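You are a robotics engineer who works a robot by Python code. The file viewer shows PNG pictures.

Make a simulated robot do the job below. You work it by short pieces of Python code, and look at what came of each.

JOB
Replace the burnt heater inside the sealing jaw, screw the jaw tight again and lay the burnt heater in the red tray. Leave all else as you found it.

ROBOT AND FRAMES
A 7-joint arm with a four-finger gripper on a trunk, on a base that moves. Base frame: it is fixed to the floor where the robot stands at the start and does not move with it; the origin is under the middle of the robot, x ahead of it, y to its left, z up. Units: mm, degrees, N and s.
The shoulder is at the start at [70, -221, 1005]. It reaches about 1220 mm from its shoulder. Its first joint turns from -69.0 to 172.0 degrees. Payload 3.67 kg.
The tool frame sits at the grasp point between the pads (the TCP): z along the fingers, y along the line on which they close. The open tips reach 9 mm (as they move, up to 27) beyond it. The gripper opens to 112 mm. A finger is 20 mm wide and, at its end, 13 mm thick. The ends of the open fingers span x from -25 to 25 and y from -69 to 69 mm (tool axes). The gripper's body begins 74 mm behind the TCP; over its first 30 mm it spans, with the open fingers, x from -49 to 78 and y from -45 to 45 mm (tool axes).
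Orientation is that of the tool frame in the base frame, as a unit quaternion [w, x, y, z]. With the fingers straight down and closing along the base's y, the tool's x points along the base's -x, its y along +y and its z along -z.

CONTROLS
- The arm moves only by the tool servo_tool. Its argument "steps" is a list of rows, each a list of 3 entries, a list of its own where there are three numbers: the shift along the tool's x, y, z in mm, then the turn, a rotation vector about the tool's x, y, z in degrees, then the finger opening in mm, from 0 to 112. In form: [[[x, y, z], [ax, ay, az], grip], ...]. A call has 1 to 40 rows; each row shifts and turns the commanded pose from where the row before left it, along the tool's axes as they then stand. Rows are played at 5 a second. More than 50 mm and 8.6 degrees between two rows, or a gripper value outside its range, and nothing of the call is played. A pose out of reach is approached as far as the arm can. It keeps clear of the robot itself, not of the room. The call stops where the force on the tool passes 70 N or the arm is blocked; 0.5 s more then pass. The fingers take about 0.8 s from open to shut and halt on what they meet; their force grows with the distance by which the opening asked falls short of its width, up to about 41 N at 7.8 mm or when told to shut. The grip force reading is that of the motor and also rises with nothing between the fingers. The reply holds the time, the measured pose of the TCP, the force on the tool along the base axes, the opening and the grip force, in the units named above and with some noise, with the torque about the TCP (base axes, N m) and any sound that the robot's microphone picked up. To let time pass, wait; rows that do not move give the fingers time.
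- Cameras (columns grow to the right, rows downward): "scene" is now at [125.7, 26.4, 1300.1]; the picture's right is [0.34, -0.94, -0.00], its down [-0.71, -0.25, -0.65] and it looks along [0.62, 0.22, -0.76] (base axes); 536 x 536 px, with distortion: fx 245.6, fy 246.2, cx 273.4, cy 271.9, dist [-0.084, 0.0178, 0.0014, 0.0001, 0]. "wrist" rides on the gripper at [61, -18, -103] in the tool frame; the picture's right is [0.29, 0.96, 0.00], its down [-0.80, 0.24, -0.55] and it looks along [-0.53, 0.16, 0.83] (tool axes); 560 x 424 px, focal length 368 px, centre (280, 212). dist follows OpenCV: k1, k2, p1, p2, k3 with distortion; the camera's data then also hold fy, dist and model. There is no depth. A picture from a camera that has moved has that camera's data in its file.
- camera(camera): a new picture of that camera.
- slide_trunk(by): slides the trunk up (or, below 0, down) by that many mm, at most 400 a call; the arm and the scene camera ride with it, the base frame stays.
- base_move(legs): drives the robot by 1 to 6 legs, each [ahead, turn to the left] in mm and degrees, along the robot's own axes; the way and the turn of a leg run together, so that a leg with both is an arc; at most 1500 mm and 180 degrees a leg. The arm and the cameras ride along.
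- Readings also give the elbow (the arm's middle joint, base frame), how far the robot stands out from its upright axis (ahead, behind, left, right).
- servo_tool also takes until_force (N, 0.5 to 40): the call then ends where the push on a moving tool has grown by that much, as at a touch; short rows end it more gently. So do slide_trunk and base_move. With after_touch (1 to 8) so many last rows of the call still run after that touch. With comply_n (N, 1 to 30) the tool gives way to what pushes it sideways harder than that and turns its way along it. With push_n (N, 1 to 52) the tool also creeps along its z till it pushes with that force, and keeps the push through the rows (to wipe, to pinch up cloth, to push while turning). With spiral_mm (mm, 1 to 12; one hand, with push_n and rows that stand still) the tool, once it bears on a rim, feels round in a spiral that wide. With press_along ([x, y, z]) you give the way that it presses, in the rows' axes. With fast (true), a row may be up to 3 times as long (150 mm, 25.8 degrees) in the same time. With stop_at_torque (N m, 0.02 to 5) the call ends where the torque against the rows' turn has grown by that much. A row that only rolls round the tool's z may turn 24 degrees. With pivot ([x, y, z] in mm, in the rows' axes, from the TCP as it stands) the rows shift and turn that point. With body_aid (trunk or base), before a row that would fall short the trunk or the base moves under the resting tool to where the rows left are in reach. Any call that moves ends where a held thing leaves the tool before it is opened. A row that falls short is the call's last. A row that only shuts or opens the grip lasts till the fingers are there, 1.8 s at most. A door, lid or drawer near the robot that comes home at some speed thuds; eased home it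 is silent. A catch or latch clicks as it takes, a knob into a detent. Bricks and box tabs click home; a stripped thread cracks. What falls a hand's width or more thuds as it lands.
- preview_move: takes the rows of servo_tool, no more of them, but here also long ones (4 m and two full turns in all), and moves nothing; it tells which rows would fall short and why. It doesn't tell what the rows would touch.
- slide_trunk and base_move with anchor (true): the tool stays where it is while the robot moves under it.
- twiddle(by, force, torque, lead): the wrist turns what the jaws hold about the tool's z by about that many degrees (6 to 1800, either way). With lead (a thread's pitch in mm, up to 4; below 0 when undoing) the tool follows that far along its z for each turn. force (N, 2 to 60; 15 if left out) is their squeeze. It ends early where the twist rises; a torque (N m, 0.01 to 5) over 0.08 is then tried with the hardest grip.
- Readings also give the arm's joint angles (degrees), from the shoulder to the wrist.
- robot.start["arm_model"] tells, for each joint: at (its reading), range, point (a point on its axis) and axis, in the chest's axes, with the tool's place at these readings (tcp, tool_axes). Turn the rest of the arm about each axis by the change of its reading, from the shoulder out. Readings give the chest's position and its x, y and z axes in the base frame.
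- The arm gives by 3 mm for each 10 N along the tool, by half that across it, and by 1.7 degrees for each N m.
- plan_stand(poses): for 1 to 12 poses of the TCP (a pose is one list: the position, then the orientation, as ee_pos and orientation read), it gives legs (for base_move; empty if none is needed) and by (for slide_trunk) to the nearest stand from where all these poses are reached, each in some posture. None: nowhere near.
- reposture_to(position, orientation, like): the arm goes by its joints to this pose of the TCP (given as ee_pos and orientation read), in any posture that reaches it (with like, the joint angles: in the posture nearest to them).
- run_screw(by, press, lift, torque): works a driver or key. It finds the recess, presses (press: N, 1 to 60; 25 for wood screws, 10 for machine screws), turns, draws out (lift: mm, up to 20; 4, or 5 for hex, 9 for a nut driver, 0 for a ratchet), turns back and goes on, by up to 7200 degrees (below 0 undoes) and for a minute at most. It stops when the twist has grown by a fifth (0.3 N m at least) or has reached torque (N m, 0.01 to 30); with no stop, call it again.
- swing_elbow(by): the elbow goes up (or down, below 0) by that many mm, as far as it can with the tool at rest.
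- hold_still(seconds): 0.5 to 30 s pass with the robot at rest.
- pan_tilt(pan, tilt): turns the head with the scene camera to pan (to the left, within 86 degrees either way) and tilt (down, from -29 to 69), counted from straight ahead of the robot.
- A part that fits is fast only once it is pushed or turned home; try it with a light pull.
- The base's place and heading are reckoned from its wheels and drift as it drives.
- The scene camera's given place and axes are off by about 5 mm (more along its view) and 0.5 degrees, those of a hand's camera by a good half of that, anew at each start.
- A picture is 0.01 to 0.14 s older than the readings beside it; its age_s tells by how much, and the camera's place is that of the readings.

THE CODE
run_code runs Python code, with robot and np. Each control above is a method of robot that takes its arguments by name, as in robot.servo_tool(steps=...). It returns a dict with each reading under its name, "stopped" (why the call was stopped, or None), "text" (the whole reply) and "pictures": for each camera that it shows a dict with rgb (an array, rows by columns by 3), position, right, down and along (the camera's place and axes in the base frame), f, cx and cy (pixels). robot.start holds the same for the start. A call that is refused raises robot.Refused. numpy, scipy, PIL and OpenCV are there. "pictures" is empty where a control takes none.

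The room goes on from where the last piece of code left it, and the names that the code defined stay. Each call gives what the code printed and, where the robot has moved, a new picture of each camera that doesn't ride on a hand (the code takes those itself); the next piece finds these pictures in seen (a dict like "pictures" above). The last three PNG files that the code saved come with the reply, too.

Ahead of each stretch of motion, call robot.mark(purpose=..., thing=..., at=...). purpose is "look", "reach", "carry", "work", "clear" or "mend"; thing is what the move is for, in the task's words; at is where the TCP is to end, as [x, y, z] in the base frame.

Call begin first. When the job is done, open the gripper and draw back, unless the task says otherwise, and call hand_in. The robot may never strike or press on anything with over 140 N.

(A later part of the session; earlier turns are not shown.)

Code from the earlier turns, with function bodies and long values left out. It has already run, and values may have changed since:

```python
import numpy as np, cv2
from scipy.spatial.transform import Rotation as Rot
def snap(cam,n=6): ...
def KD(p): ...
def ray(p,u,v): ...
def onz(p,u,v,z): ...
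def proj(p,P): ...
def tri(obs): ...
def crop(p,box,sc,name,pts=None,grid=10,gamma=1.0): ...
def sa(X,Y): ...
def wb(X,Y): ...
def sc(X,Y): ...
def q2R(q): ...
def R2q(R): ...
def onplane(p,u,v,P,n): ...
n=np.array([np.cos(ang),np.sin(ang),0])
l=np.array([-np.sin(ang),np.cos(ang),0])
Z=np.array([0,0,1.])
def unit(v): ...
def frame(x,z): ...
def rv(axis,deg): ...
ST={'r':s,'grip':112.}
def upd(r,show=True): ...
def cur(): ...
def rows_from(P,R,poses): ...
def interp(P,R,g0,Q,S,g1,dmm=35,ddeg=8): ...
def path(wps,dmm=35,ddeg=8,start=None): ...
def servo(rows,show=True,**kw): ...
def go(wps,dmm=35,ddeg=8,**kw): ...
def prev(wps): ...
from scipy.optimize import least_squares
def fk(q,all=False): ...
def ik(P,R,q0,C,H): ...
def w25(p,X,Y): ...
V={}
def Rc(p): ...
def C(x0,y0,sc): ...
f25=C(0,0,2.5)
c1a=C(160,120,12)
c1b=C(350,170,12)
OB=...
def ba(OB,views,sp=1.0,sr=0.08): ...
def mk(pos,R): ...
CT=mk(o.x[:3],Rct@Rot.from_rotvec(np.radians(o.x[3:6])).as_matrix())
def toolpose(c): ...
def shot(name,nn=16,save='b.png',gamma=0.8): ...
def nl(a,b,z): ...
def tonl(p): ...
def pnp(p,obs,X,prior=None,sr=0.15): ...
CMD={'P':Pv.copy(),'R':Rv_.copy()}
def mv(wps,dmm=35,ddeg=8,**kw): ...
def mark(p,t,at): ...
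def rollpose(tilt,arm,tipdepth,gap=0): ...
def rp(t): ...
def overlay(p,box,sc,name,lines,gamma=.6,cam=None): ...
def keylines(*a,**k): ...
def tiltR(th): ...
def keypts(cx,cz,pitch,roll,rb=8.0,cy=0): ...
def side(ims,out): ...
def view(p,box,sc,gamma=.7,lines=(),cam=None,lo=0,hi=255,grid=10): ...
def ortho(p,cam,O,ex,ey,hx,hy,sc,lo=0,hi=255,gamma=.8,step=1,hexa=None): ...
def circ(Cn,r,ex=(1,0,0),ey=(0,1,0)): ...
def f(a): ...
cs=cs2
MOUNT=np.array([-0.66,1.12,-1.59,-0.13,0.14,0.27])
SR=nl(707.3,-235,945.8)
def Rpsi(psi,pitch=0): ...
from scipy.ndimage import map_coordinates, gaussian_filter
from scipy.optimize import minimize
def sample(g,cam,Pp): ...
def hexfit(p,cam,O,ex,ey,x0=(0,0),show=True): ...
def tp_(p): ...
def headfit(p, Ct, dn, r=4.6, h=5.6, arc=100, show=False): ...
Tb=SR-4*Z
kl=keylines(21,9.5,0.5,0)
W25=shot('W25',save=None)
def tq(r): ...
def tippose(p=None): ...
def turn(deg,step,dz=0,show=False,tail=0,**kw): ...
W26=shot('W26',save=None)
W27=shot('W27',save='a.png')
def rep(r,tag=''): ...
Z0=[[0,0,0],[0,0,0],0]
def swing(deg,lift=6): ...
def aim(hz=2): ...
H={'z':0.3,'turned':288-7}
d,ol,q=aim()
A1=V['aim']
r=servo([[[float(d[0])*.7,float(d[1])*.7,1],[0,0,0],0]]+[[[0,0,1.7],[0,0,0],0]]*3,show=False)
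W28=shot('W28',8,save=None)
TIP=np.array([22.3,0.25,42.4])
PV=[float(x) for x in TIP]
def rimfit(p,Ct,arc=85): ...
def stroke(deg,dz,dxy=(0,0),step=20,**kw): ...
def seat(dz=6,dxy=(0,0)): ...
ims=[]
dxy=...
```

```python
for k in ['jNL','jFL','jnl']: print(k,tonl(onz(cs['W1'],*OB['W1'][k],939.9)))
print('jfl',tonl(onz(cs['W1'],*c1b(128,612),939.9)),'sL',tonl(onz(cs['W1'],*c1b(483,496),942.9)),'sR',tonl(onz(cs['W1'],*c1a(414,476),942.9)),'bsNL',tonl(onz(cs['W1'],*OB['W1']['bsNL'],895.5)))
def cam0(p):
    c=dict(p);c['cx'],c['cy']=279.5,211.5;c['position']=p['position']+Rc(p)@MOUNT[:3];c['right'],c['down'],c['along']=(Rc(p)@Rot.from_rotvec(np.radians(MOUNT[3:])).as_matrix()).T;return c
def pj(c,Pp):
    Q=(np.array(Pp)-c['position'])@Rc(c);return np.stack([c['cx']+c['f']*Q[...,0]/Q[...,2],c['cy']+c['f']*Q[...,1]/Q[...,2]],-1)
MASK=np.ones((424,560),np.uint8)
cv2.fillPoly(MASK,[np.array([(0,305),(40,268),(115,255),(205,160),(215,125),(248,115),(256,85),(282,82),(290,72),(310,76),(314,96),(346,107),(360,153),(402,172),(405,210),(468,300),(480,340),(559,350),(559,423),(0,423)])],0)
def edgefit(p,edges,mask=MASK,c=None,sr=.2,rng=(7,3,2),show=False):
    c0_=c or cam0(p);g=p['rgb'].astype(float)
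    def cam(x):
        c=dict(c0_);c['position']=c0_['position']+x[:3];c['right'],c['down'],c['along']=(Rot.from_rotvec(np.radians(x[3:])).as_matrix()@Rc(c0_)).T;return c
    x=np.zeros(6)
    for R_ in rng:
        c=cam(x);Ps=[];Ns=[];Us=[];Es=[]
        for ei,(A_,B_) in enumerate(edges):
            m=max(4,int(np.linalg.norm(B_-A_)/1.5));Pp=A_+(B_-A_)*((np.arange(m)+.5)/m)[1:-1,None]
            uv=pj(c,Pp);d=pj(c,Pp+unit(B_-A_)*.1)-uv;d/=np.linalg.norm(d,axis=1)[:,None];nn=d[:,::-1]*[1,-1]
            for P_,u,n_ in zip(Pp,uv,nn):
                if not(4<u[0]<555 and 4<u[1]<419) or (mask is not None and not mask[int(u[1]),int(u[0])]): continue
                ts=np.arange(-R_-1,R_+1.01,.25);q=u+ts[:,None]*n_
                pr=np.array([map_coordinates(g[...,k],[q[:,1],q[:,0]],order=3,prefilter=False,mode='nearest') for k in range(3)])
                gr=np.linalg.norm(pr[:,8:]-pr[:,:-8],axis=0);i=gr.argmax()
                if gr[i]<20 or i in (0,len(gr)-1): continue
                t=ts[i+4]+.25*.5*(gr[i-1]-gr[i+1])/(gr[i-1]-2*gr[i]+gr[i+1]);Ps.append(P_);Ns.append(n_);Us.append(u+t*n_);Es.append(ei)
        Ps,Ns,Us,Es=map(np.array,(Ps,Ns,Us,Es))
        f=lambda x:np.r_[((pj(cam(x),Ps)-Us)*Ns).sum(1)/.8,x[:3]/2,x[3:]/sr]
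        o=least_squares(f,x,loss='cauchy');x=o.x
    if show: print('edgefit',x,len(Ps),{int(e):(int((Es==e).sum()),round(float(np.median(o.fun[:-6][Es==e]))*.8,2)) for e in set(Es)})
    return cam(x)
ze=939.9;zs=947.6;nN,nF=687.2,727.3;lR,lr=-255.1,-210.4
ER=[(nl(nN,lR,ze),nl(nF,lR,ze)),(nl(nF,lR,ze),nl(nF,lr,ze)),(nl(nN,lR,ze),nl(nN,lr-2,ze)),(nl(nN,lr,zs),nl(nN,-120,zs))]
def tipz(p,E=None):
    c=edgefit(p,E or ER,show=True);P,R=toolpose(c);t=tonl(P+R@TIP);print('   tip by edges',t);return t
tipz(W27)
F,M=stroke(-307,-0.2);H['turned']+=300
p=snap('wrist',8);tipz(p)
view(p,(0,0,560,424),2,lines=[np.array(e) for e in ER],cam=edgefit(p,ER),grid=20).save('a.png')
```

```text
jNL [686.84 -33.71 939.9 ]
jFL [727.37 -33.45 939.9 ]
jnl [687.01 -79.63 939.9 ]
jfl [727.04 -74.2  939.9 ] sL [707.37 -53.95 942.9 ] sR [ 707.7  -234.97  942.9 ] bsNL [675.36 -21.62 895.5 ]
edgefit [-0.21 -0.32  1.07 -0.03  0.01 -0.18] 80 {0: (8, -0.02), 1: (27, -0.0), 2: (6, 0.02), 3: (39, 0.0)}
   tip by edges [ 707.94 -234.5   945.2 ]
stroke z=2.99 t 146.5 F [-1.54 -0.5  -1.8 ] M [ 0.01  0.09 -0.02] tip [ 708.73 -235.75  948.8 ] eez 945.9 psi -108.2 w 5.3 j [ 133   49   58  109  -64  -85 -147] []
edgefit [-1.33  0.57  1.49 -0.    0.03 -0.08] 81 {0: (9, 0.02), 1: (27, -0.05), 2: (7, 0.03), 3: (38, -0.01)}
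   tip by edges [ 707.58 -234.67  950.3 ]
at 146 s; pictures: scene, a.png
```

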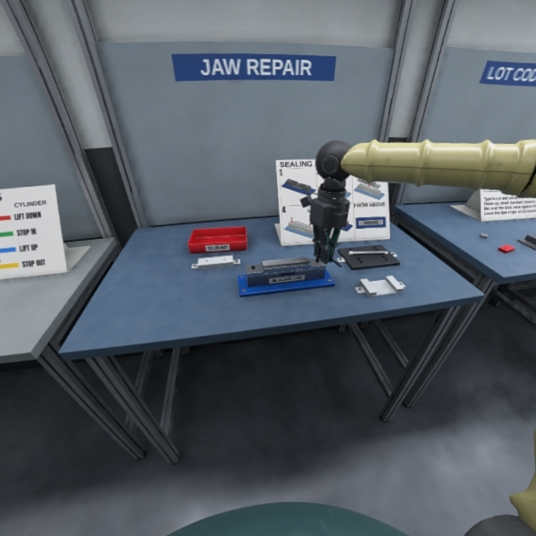

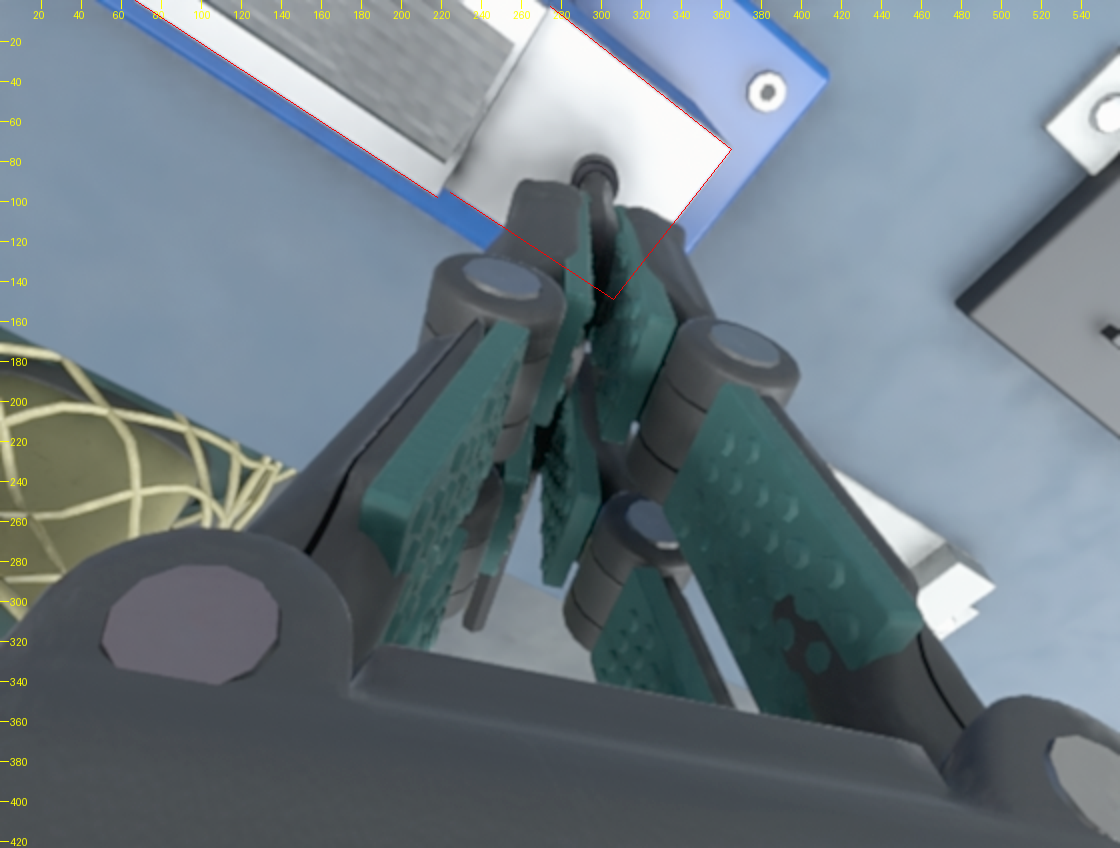

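```python
hist=[950.3]
def cycle(E=None,dz=-0.3,sd=6.2):
    swing(307);F,M=seat(sd)
    if F[2]<-8: return None
    F,M=stroke(-307,dz,np.where(abs(F[:2])>1.5,F[:2]/10,0));H['turned']+=300
    p=snap('wrist',8);V['last']=p;t=tipz(p,E);print('   rim',rimfit(p,np.array([22,0,38.4]))[::2]);return t,F
for i in range(3):
    o=cycle()
    if o is None: break
    t,F=o;hist.append(t[2])
    if hist[-1]-hist[-2]<.5 or ST['r']['stopped'] or np.abs(F).max()>10: break
print(hist,H)
view(V['last'],(200,0,420,160),5).save('a.png')
```

```text
swing t 150.1 F [-0.9  -0.03 -0.4 ] M [-0.02  0.04  0.01] tip [ 707.06 -234.84  954.45] eez 951.6 psi -160.9 w 5.3 j [160   8   2 107 -10 -53 115] []
seat z=2.79 t 151.2 F [ 1.06 -1.77 -2.49] M [-0.01 -0.03 -0.  ] tip [ 707.07 -234.56  948.8 ] eez 946.3 psi -160.9 w 5.3 j [159   8   2 107 -10 -53 115] []
stroke z=3.09 t 154.8 F [-4.21 -0.83 -2.7 ] M [-0.05  0.02  0.01] tip [ 708.05 -234.85  948.32] eez 944.7 psi -107.9 w 5.3 j [ 133   49   58  109  -64  -84 -146] []
edgefit [-0.51 -0.07  1.53 -0.02  0.01 -0.14] 81 {0: (9, 0.03), 1: (27, -0.0), 2: (7, 0.01), 3: (38, 0.0)}
   tip by edges [ 707.44 -234.7   949.87]
   rim (array([ 1.49, -0.49]), np.float64(0.4198019747501407))
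[950.3, np.float64(949.868947589144)] {'z': 3.09, 'turned': 1781}
at 155 s; pictures: scene, a.png
```

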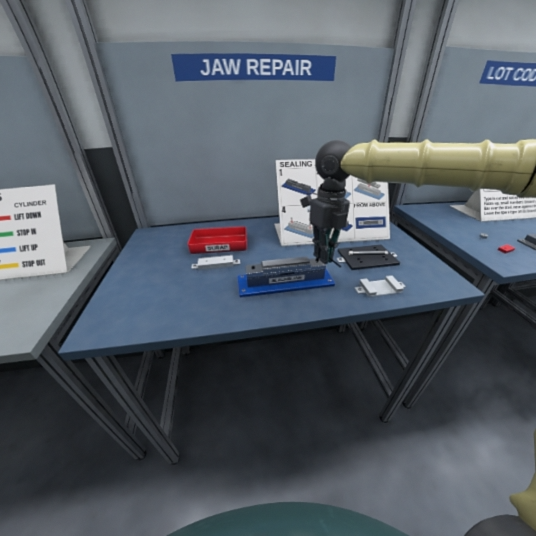

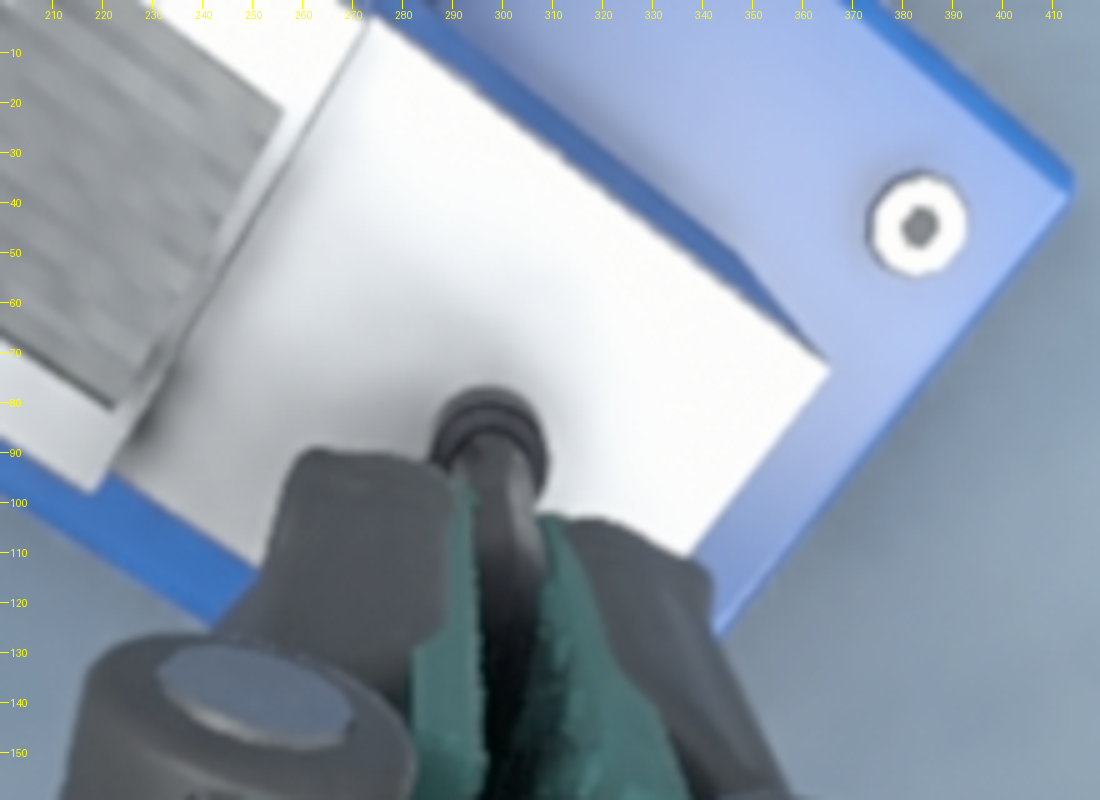

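```python
ps=[W27,p,V['last']]
side([view(q,(280,70,315,135),11,gamma=.5,lines=kl) for q in ps],'a.png')
side([view(q,(220,285,255,330),11,lines=kl) for q in ps],'b.png')
for q in ps: print(rimfit(q,np.array([22,0,38.4]))[0])
S=snap('scene',24);crop(S,(300,240,340,280),20,'c.png')
```

```text
[ 0.62 -0.24]
[ 1.55 -0.65]
[ 1.49 -0.49]
at 155 s; pictures: a.png, b.png, c.png
```

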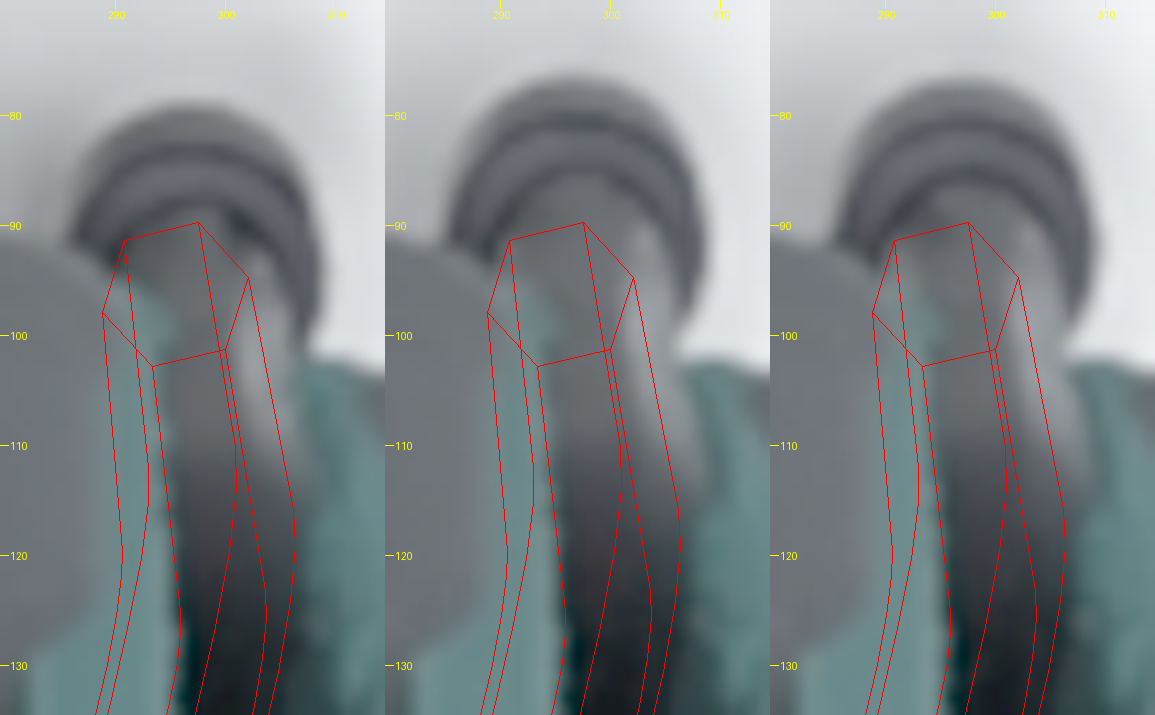

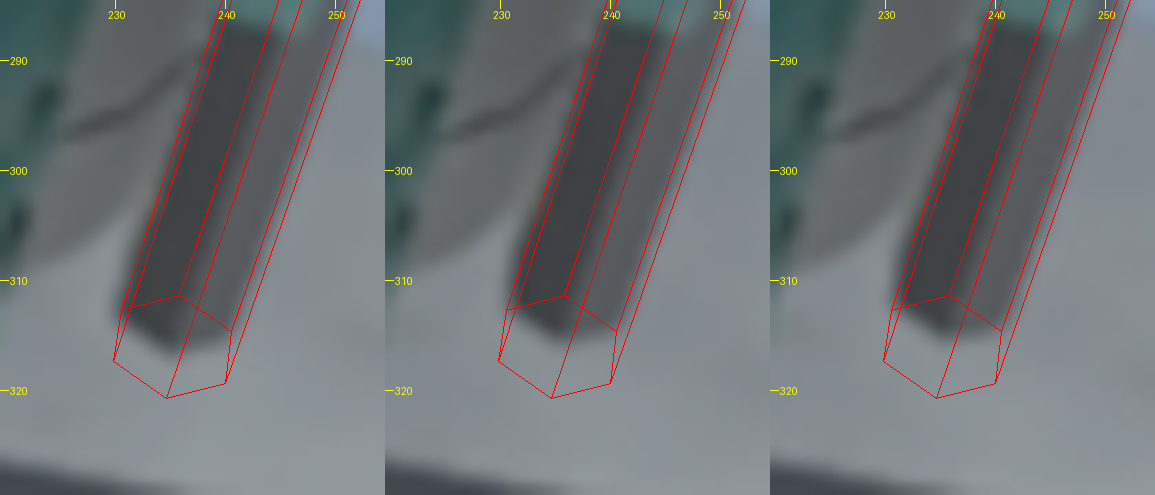

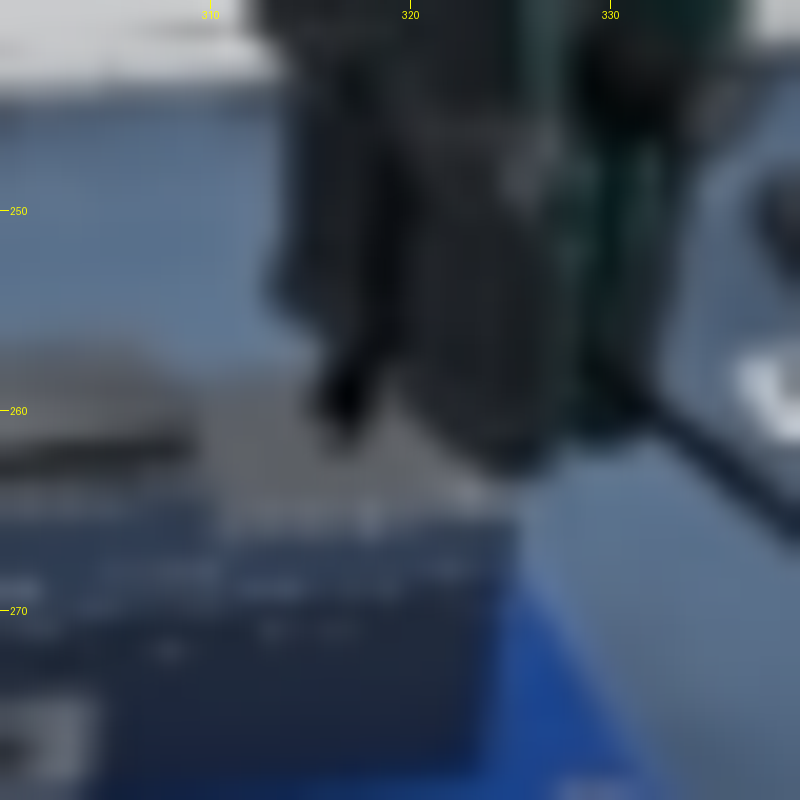

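```python
def touch(E=None,N=6):
    r=servo([[[0,0,.8],[0,0,0],0]]*N,show=False,until_force=4);rep(r,'touch')
    p=snap('wrist',8);V['last']=p;t=tipz(p,E);print('   rim',rimfit(p,np.array([22,0,38.4]))[::2]);return t
t=touch()
for q in (W25,W26,W28): tipz(q)
```

```text
touch t 156.3 F [-0.83  0.86 -1.6 ] M [-0.04  0.    0.04] tip [ 707.23 -236.62  946.56] eez 945.1 psi -107.9 w 5.3 j [ 133   49   58  109  -63  -85 -147] ["stopped in row 5: the force on the tool changed by as much as was asked; the commanded pose now lies on the row's line, as far along as the tool got"]
edgefit [-0.42  1.81  1.76  0.01  0.01 -0.1 ] 81 {0: (9, 0.0), 1: (27, -0.05), 2: (7, 0.03), 3: (38, -0.0)}
   tip by edges [ 707.41 -234.7   948.31]
   rim (array([ 1.1 , -0.26]), np.float64(0.43075730434242965))
edgefit [-1.12 -0.34  2.37 -0.01  0.01 -0.18] 40 {1: (15, -0.03), 2: (25, 0.05)}
   tip by edges [ 707.15 -234.22  944.79]
edgefit [ 0.37  0.16  1.3   0.02 -0.04 -0.04] 45 {0: (11, -0.01), 1: (5, -0.07), 2: (26, -0.01), 3: (3, 0.2)}
   tip by edges [ 706.76 -234.32  943.68]
edgefit [-0.52 -0.19  2.48 -0.   -0.01 -0.05] 44 {1: (20, -0.05), 2: (20, -0.06), 3: (4, 0.19)}
   tip by edges [ 707.47 -234.78  946.36]
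at 156 s; pictures: scene
```

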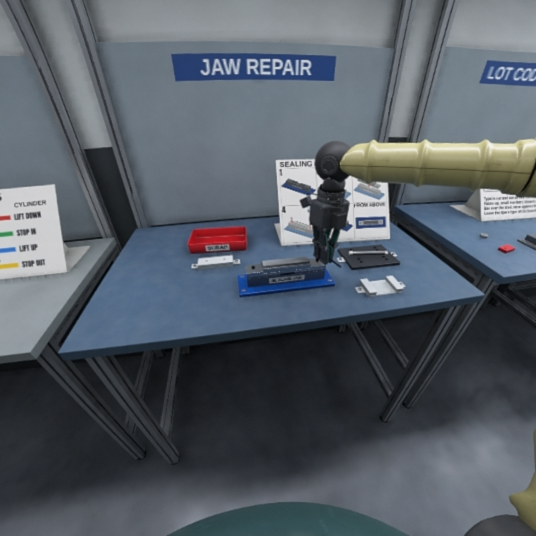

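```python
TIP=np.array([22.6,0.2,42.3]);PV=[float(x) for x in TIP]
def seat2(E=None,depth=9):
    r=servo([[[0,0,2.5],[0,0,0],0]]*2+[[[0,0,1],[0,0,0],0]]*int(depth-5),show=False,until_force=6);F,M=rep(r,'seat')
    p=snap('wrist',8);V['last']=p;t=tipz(p,E);print('   rim',rimfit(p,np.array([22,0,38.4]))[::2]);return t,F
def cycle2(hist,E=None,rise=0.83):
    swing(307);t,F=seat2(E);hist.append(round(float(t[2]),2))
    return F
hist=[]
F=cycle2(hist)
if hist[-1]<950.6:
    for i in range(3):
        F,M=stroke(-307,-0.5,np.where(abs(F[:2])>1.5,F[:2]/10,0));H['turned']+=300
        F=cycle2(hist)
        if not .4<hist[-1]-hist[-2]<2: break
print(hist,H['turned'])
view(V['last'],(200,0,420,160),5).save('a.png')
```

```text
swing t 159.9 F [ 0.03 -1.    0.2 ] M [-0.04  0.03  0.05] tip [ 706.94 -235.25  952.97] eez 950.2 psi -160.8 w 5.3 j [160   7   2 107  -9 -53 114] []
seat t 161.8 F [ 1.13 -0.97 -0.7 ] M [ 0.01  0.04 -0.01] tip [ 707.94 -234.31  946.73] eez 943.8 psi -160.8 w 5.3 j [159   7   2 107  -9 -53 114] ["stopped in row 6: the force on the tool changed by as much as was asked; the commanded pose now lies on the row's line, as far along as the tool got"]
edgefit [-0.64 -0.23  2.66 -0.   -0.01 -0.02] 44 {1: (21, -0.02), 2: (19, -0.1), 3: (4, 0.25)}
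   tip by edges [ 707.26 -234.31  949.39]
   rim (array([ 1.15, -0.29]), np.float64(0.4769896644160299))
stroke z=3.59 t 165.4 F [-1.27  0.13 -0.9 ] M [0.05 0.03 0.01] tip [ 709.58 -235.9   947.59] eez 945.3 psi -108.0 w 5.3 j [ 133   49   58  109  -63  -85 -147] []
swing t 169.1 F [-0.42  0.79 -0.2 ] M [ 0.04  0.01 -0.01] tip [ 707.36 -234.96  951.58] eez 949.0 psi -160.6 w 5.3 j [159   8   2 107 -10 -53 115] []
seat t 171.0 F [-0.68 -0.42 -0.8 ] M [-0.02  0.   -0.02] tip [ 708.83 -234.16  947.13] eez 945.1 psi -160.9 w 5.3 j [159   8   2 107 -10 -52 115] ["stopped in row 6: the force on the tool changed by as much as was asked; the commanded pose now lies on the row's line, as far along as the tool got"]
edgefit [-1.02 -0.32  2.53 -0.01  0.   -0.05] 45 {1: (21, -0.0), 2: (20, -0.06), 3: (4, 0.15)}
   tip by edges [ 707.71 -234.12  949.66]
   rim (array([ 1.24, -0.45]), np.float64(0.49714687377398364))
[949.39, 949.66] 2081
at 171 s; pictures: scene, a.png
```

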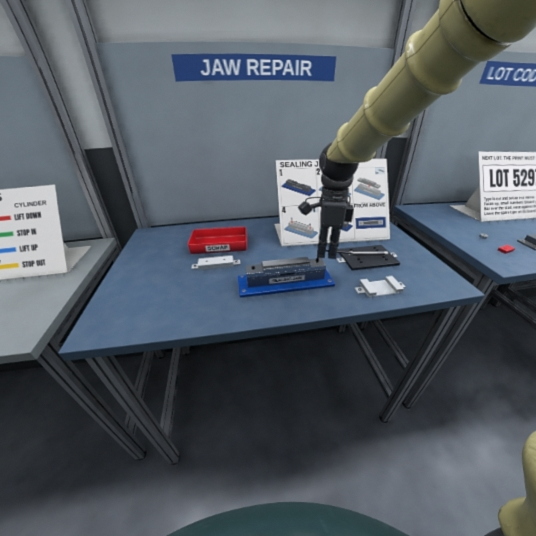

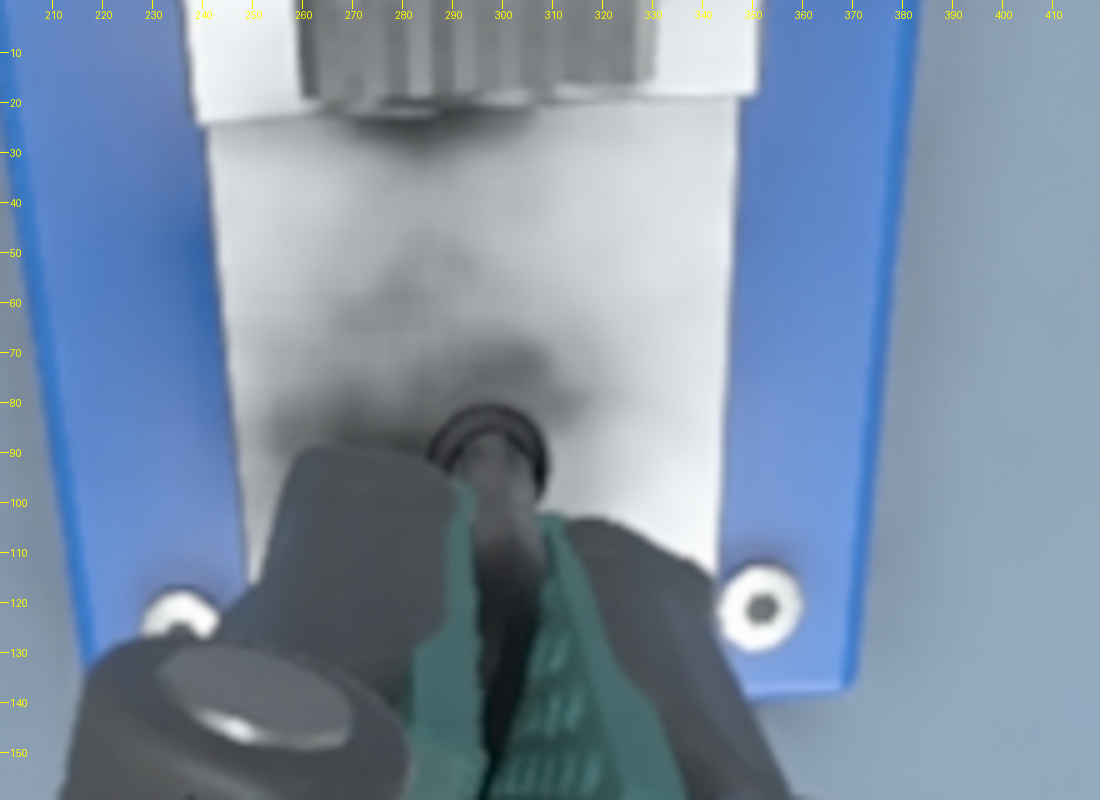

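```python
F,M=stroke(-307,0.3);H['turned']+=300
t=touch()
```

```text
stroke z=3.29 t 174.7 F [-1.56 -0.63 -1.  ] M [-0.03  0.03  0.02] tip [ 708.19 -235.59  947.02] eez 945.9 psi -108.1 w 5.3 j [ 133   49   59  109  -64  -85 -147] []
touch t 175.8 F [-2.43  1.12 -1.11] M [ 0.03  0.07 -0.01] tip [ 708.09 -235.32  947.04] eez 945.9 psi -107.8 w 5.3 j [ 133   49   59  109  -64  -85 -146] ["stopped in row 3: the force on the tool changed by as much as was asked; the commanded pose now lies on the row's line, as far along as the tool got"]
edgefit [-0.43  0.89  1.91  0.01  0.02 -0.08] 82 {0: (9, -0.01), 1: (27, 0.01), 2: (7, 0.02), 3: (39, 0.01)}
   tip by edges [ 707.94 -234.25  948.95]
   rim (array([ 1.26, -0.18]), np.float64(0.43181893210232253))
at 176 s; pictures: scene
```

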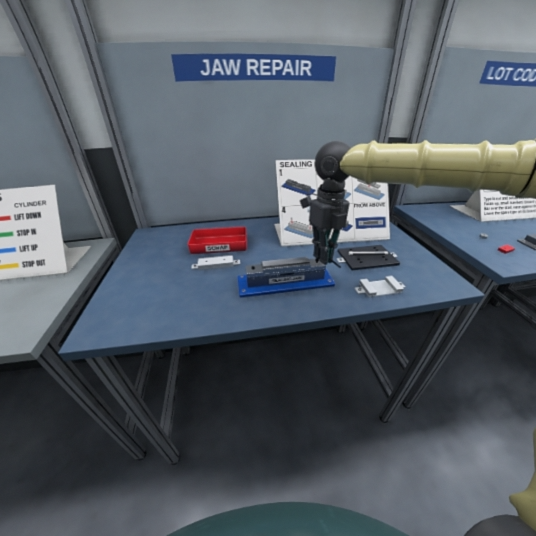

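```python
def setcmd(p,E=None,zb=0):
    P,R=toolpose(edgefit(p,E) if E else cam0(p));CMD['P'],CMD['R']=P-zb*Z,R
setcmd(V['last'],ER,1.8)
SL=nl(707.2,-54.3,945.8)
mark('carry','hex key',SL+3*Z-Rpsi(190)@TIP)
t0=CMD['P']+CMD['R']@TIP
mv([(CMD['P']+8*Z,CMD['R'],0),(t0+14*Z+6*l-Rpsi(-104)@TIP,Rpsi(-104),0),(t0+16*Z+75*l-Rpsi(-70)@TIP,Rpsi(-70),0)])
W29=shot('W29',24,save='a.png')
c=edgefit(W29,ER,show=True);u=pj(c,SR)[::1].astype(int)
box=(u[0]-35,u[1]-35,u[0]+35,u[1]+35)
ln=[circ(nl(707.4,-234.9,ze),3.3)]+[circ(nl(707.4,-234.9,ze+5+h),4.9) for h in (0,6)]
side([view(W29,box,10,gamma=.5),view(W29,box,10,gamma=.5,lines=ln,cam=c)],'b.png')
```

```text
{'t': 177.7, 'ee_pos': [696.1, 105.3, 1003.0], 'orientation': [-0.001, 1.0, 0.008, -0.002], 'wrist_force': [0.9, 0.4, -0.3], 'moment': [-0.04, 0.0, -0.02], 'width': 5.3, 'grip_force': 39.4, 'joint angles': [136.1, 38.8, 55.8, 107.6, -57.2, -79.3, -104.8], 'stopped': None}
   >> ["joints allow a turn about the tool's z of: [320.0, -70.0]"]
W29 cam in tool [  61.47  -17.32 -104.21]
edgefit [-0.97  1.57  0.8   0.02  0.02 -0.05] 93 {0: (24, 0.02), 1: (27, -0.02), 2: (26, 0.02), 3: (16, 0.04)}
at 178 s; pictures: scene, a.png, b.png
```

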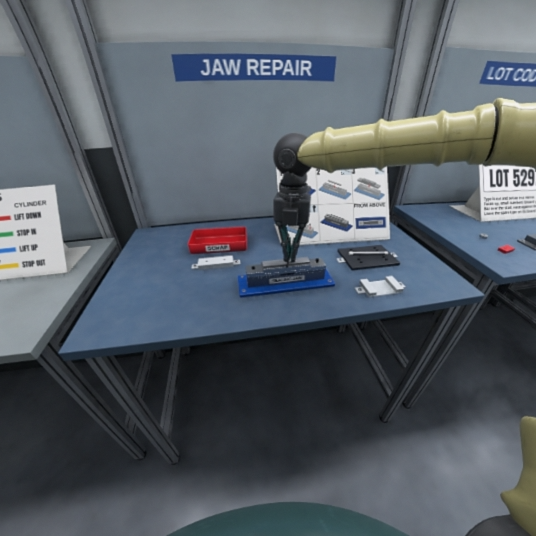

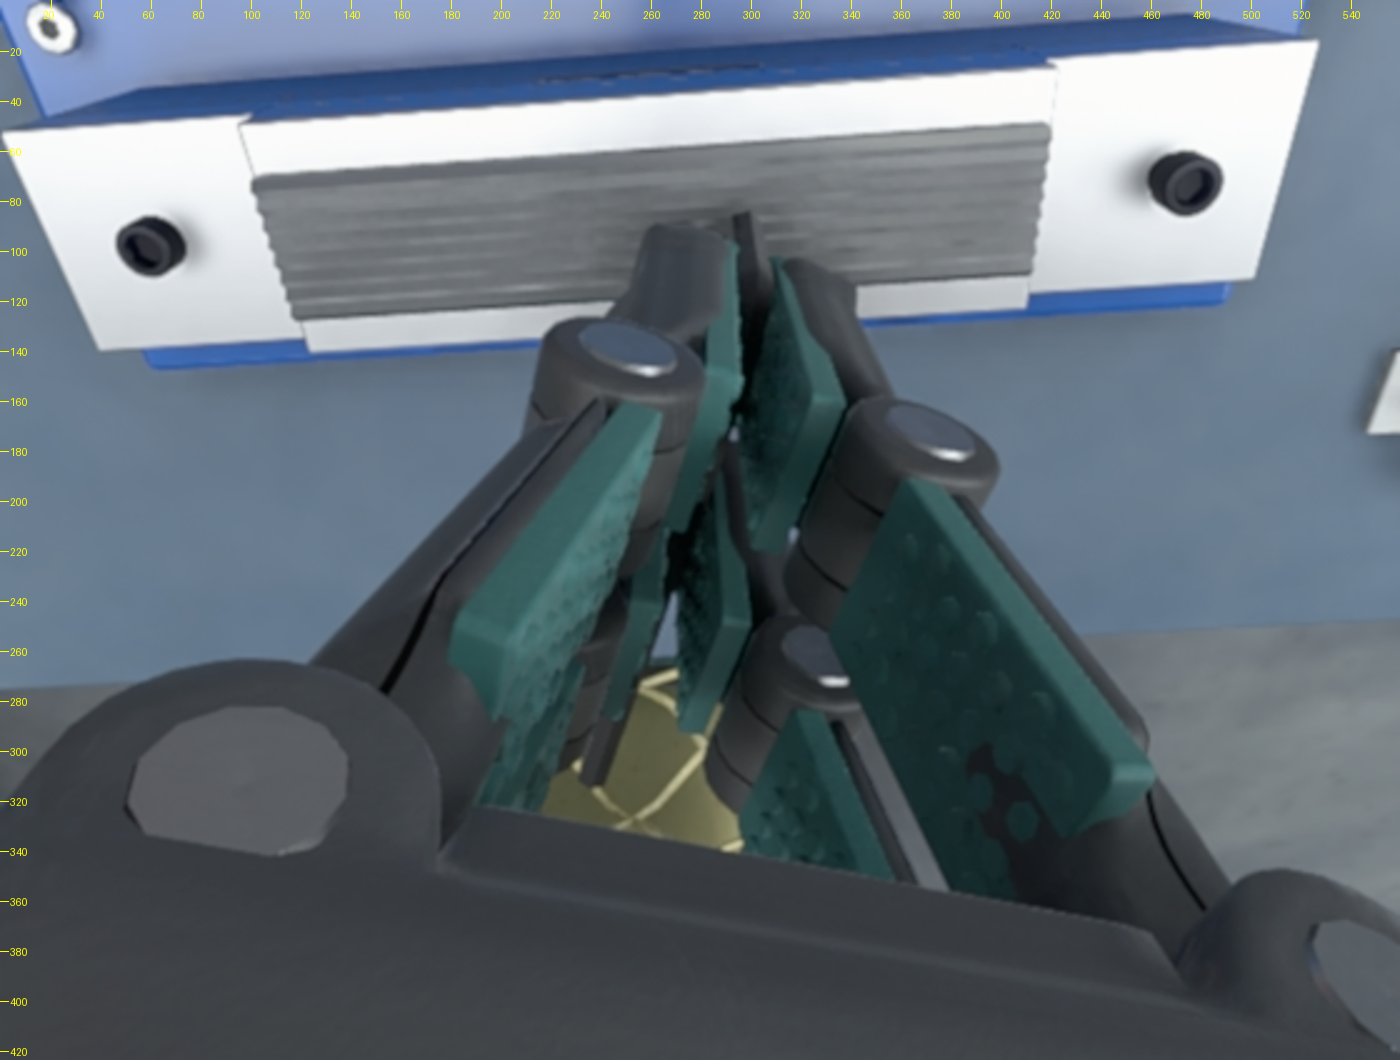

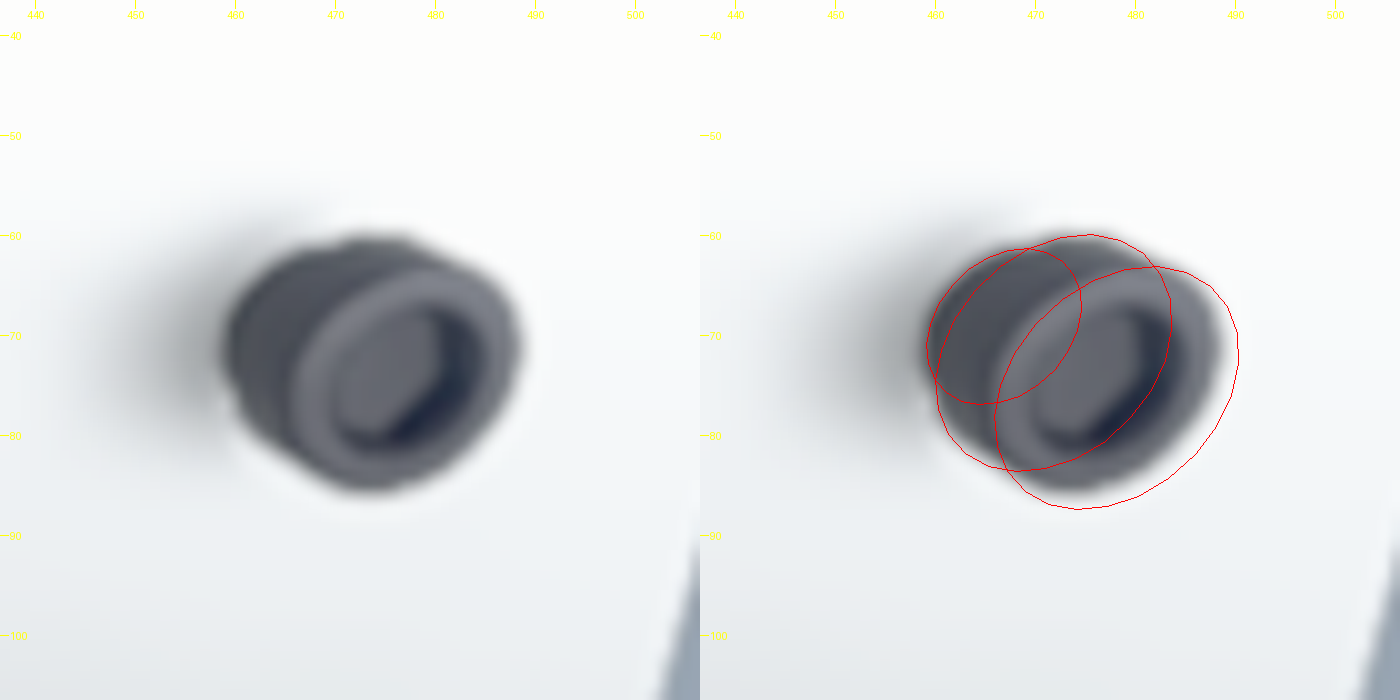

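```python
c29=c
for k,uv,z in [('NL',f25(99,351),ze),('FL',f25(0,131),ze),('stepNL',f25(308,353),zs),('stepFL',f25(238,124),zs),('stepNR',f25(1027,309),zs)]: print(k,tonl(onz(c,*uv,z)))
lL,ll=-33.8,-78.6
EL=[(nl(nN,lL,ze),nl(nF,lL,ze)),(nl(nF,lL,ze),nl(nF,ll+2,ze)),(nl(nN,lL,ze),nl(nN,ll+2,ze)),(nl(nN,ll,zs),nl(nN,-170,zs))]
c29=edgefit(W29,ER+EL,show=True)
def silfit(p,c,x0,free):
    g=p['rgb'].astype(float).mean(2);x0=np.array(x0,float)
    def pts(x,dr):
        Cn=nl(x[0],x[1],ze+x[2]);a=np.radians(np.arange(0,360,6))[:,None];u=np.cos(a)*n+np.sin(a)*l
        return Cn+(x[3]+dr)*u+((u@(c['position']-Cn))<0)[:,None]*x[4]*Z
    def full(y): x=x0.copy();x[free]+=y;return x
    o=minimize(lambda y:-(sample(g,c,pts(full(y),.3))-sample(g,c,pts(full(y),-.3))).mean(),np.zeros(len(free)),method='Nelder-Mead',options=dict(initial_simplex=np.r_[np.zeros((1,len(free))),.3*np.eye(len(free))]))
    return full(o.x)
a=silfit(W29,c29,[707.2,-54.2,0,4.6,5.8],[0,1,3,4]);print('left',a)
print('right',silfit(W29,c29,[707.3,lR+(lL-a[1]),5,a[3],a[4]],[0,2]))
SL=nl(a[0],a[1],945.8)
side([ortho(W29,c29,SL-4*Z,-l,-n,8,8,40,lo=5,hi=75,gamma=.8),ortho(W29,c29,SR+1*Z,-l,-n,8,8,40,lo=5,hi=75,gamma=.8)],'a.png')
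side([view(W29,(275,70,320,135),11,gamma=.5,lines=keylines(21.0,8.8,-3.3,0)),view(W29,(220,285,255,330),11,gamma=.5,lines=keylines(21.0,8.8,-3.3,0))],'b.png')
```

```text
NL [687.03 -32.47 939.9 ]
FL [727.36 -32.67 939.9 ]
stepNL [687.05 -76.83 947.6 ]
stepFL [727.04 -77.38 947.6 ]
stepNR [ 687.08 -210.55  947.6 ]
edgefit [ 0.82  1.14 -0.47 -0.08  0.59 -0.13] 193 {0: (24, 0.15), 1: (27, -0.24), 2: (26, 0.12), 3: (16, 0.35), 4: (22, -0.16), 5: (26, 0.3), 6: (26, -0.12), 7: (26, -0.26)}
left [707.19 -53.44   0.     4.74   5.22]
right [ 707.38 -235.46    3.68    4.74    5.22]
at 178 s; pictures: a.png, b.png
```

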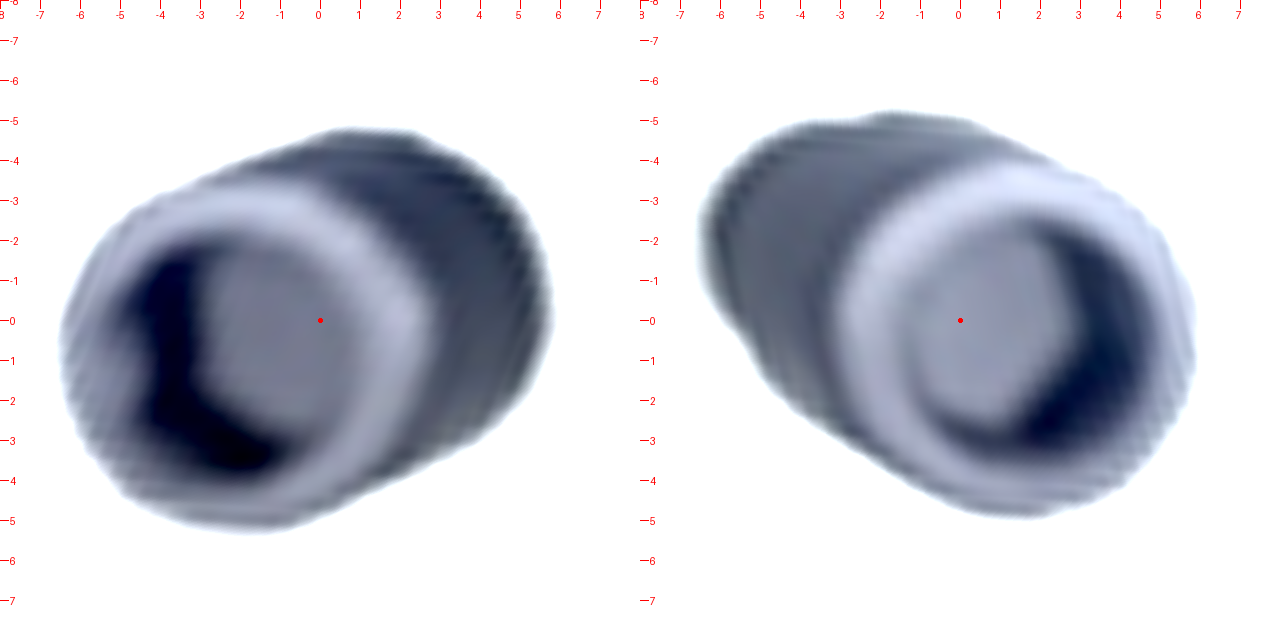

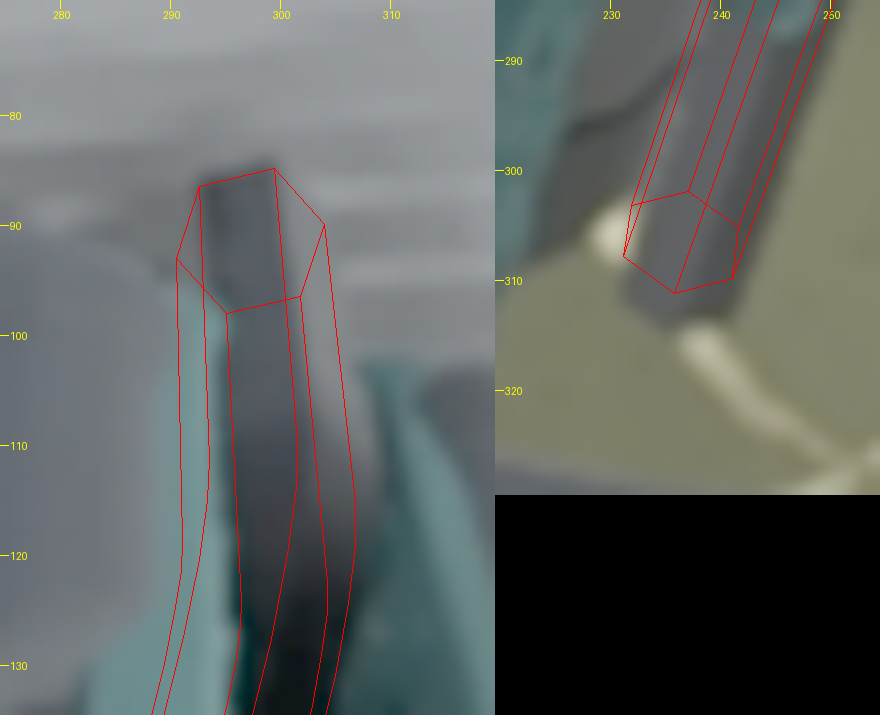

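```python
lL,ll=-32.7,-77.2
EL=[(nl(nN,lL,ze),nl(nF,lL,ze)),(nl(nF,lL,ze),nl(nF,ll+2,ze)),(nl(nN,lL,ze),nl(nN,ll+2,ze)),(nl(nN,ll,zs),nl(nN,-170,zs))]
c29=edgefit(W29,ER+EL,show=True)
a=silfit(W29,c29,[707.2,-53,0,4.6,5.8],[0,1,3,4]);print('left',a);print('right',silfit(W29,c29,[707.3,lR+(lL-a[1]),5,a[3],a[4]],[0,2]))
SL=nl(a[0],a[1],945.8);TIP=np.array([23.0,0.15,42.3]);PV=[float(x) for x in TIP]
CMD['P'],CMD['R']=toolpose(c29);CMD['P']=CMD['P']-1.0*Z
t0=CMD['P']+CMD['R']@TIP;t1=SL+3*Z;print(tonl(t0))
def arc(t0,t1,p0,p1,N,zhold=0.75,g=0):
    w=[]
    for u in np.arange(1,N+1)/N:
        R=Rpsi(p0+(p1-p0)*u);t=t0+(t1-t0)*min(1,u/zhold);t[2]=t0[2]+(t1[2]-t0[2])*max(0,(u-zhold)/(1-zhold));w.append((t-R@TIP,R,g))
    return w
mark('carry','hex key',t1-Rpsi(149)@TIP)
mv(arc(t0,t1,-70,149,14),ddeg=20,fast=True)
W30=shot('W30',8,save='a.png');t=tipz(W30,EL)
d,ol,q=rimfit(W30,np.array([22,0,45.3]));print(d,q)
view(W30,(270,60,330,120),12,gamma=.5,lines=[ol]).save('b.png')
```

```text
edgefit [-0.52  1.31  0.68  0.06  0.13 -0.12] 194 {0: (24, 0.06), 1: (27, -0.06), 2: (26, 0.03), 3: (16, 0.12), 4: (22, -0.05), 5: (26, 0.16), 6: (26, -0.08), 7: (27, -0.04)}
left [707.17 -52.45   0.     4.77   5.2 ]
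right [ 707.3  -235.35    3.66    4.77    5.2 ]
[ 709.81 -159.14  963.52]
{'t': 180.9, 'ee_pos': [695.3, 190.5, 988.9], 'orientation': [0.001, 0.324, 0.946, 0.001], 'wrist_force': [-0.1, -0.1, -0.6], 'moment': [0.03, 0.01, 0.01], 'width': 5.3, 'grip_force': 38.7, 'joint angles': [155.4, -0.2, 16.5, 102.3, -8.2, -54.0, 79.1], 'stopped': None}
   >> ["joints allow a turn about the tool's z of: [60.0, -290.0]"]
W30 cam in tool [  60.48  -20.32 -103.23]
edgefit [ 0.24  1.93  1.99  0.07 -0.07 -0.23] 113 {0: (24, 0.0), 1: (4, 0.1), 2: (26, 0.08), 3: (59, -0.08)}
   tip by edges [705.1  -50.42 950.83]
[-0.49 -0.23] 0.425621335056133
at 181 s; pictures: scene, a.png, b.png
```

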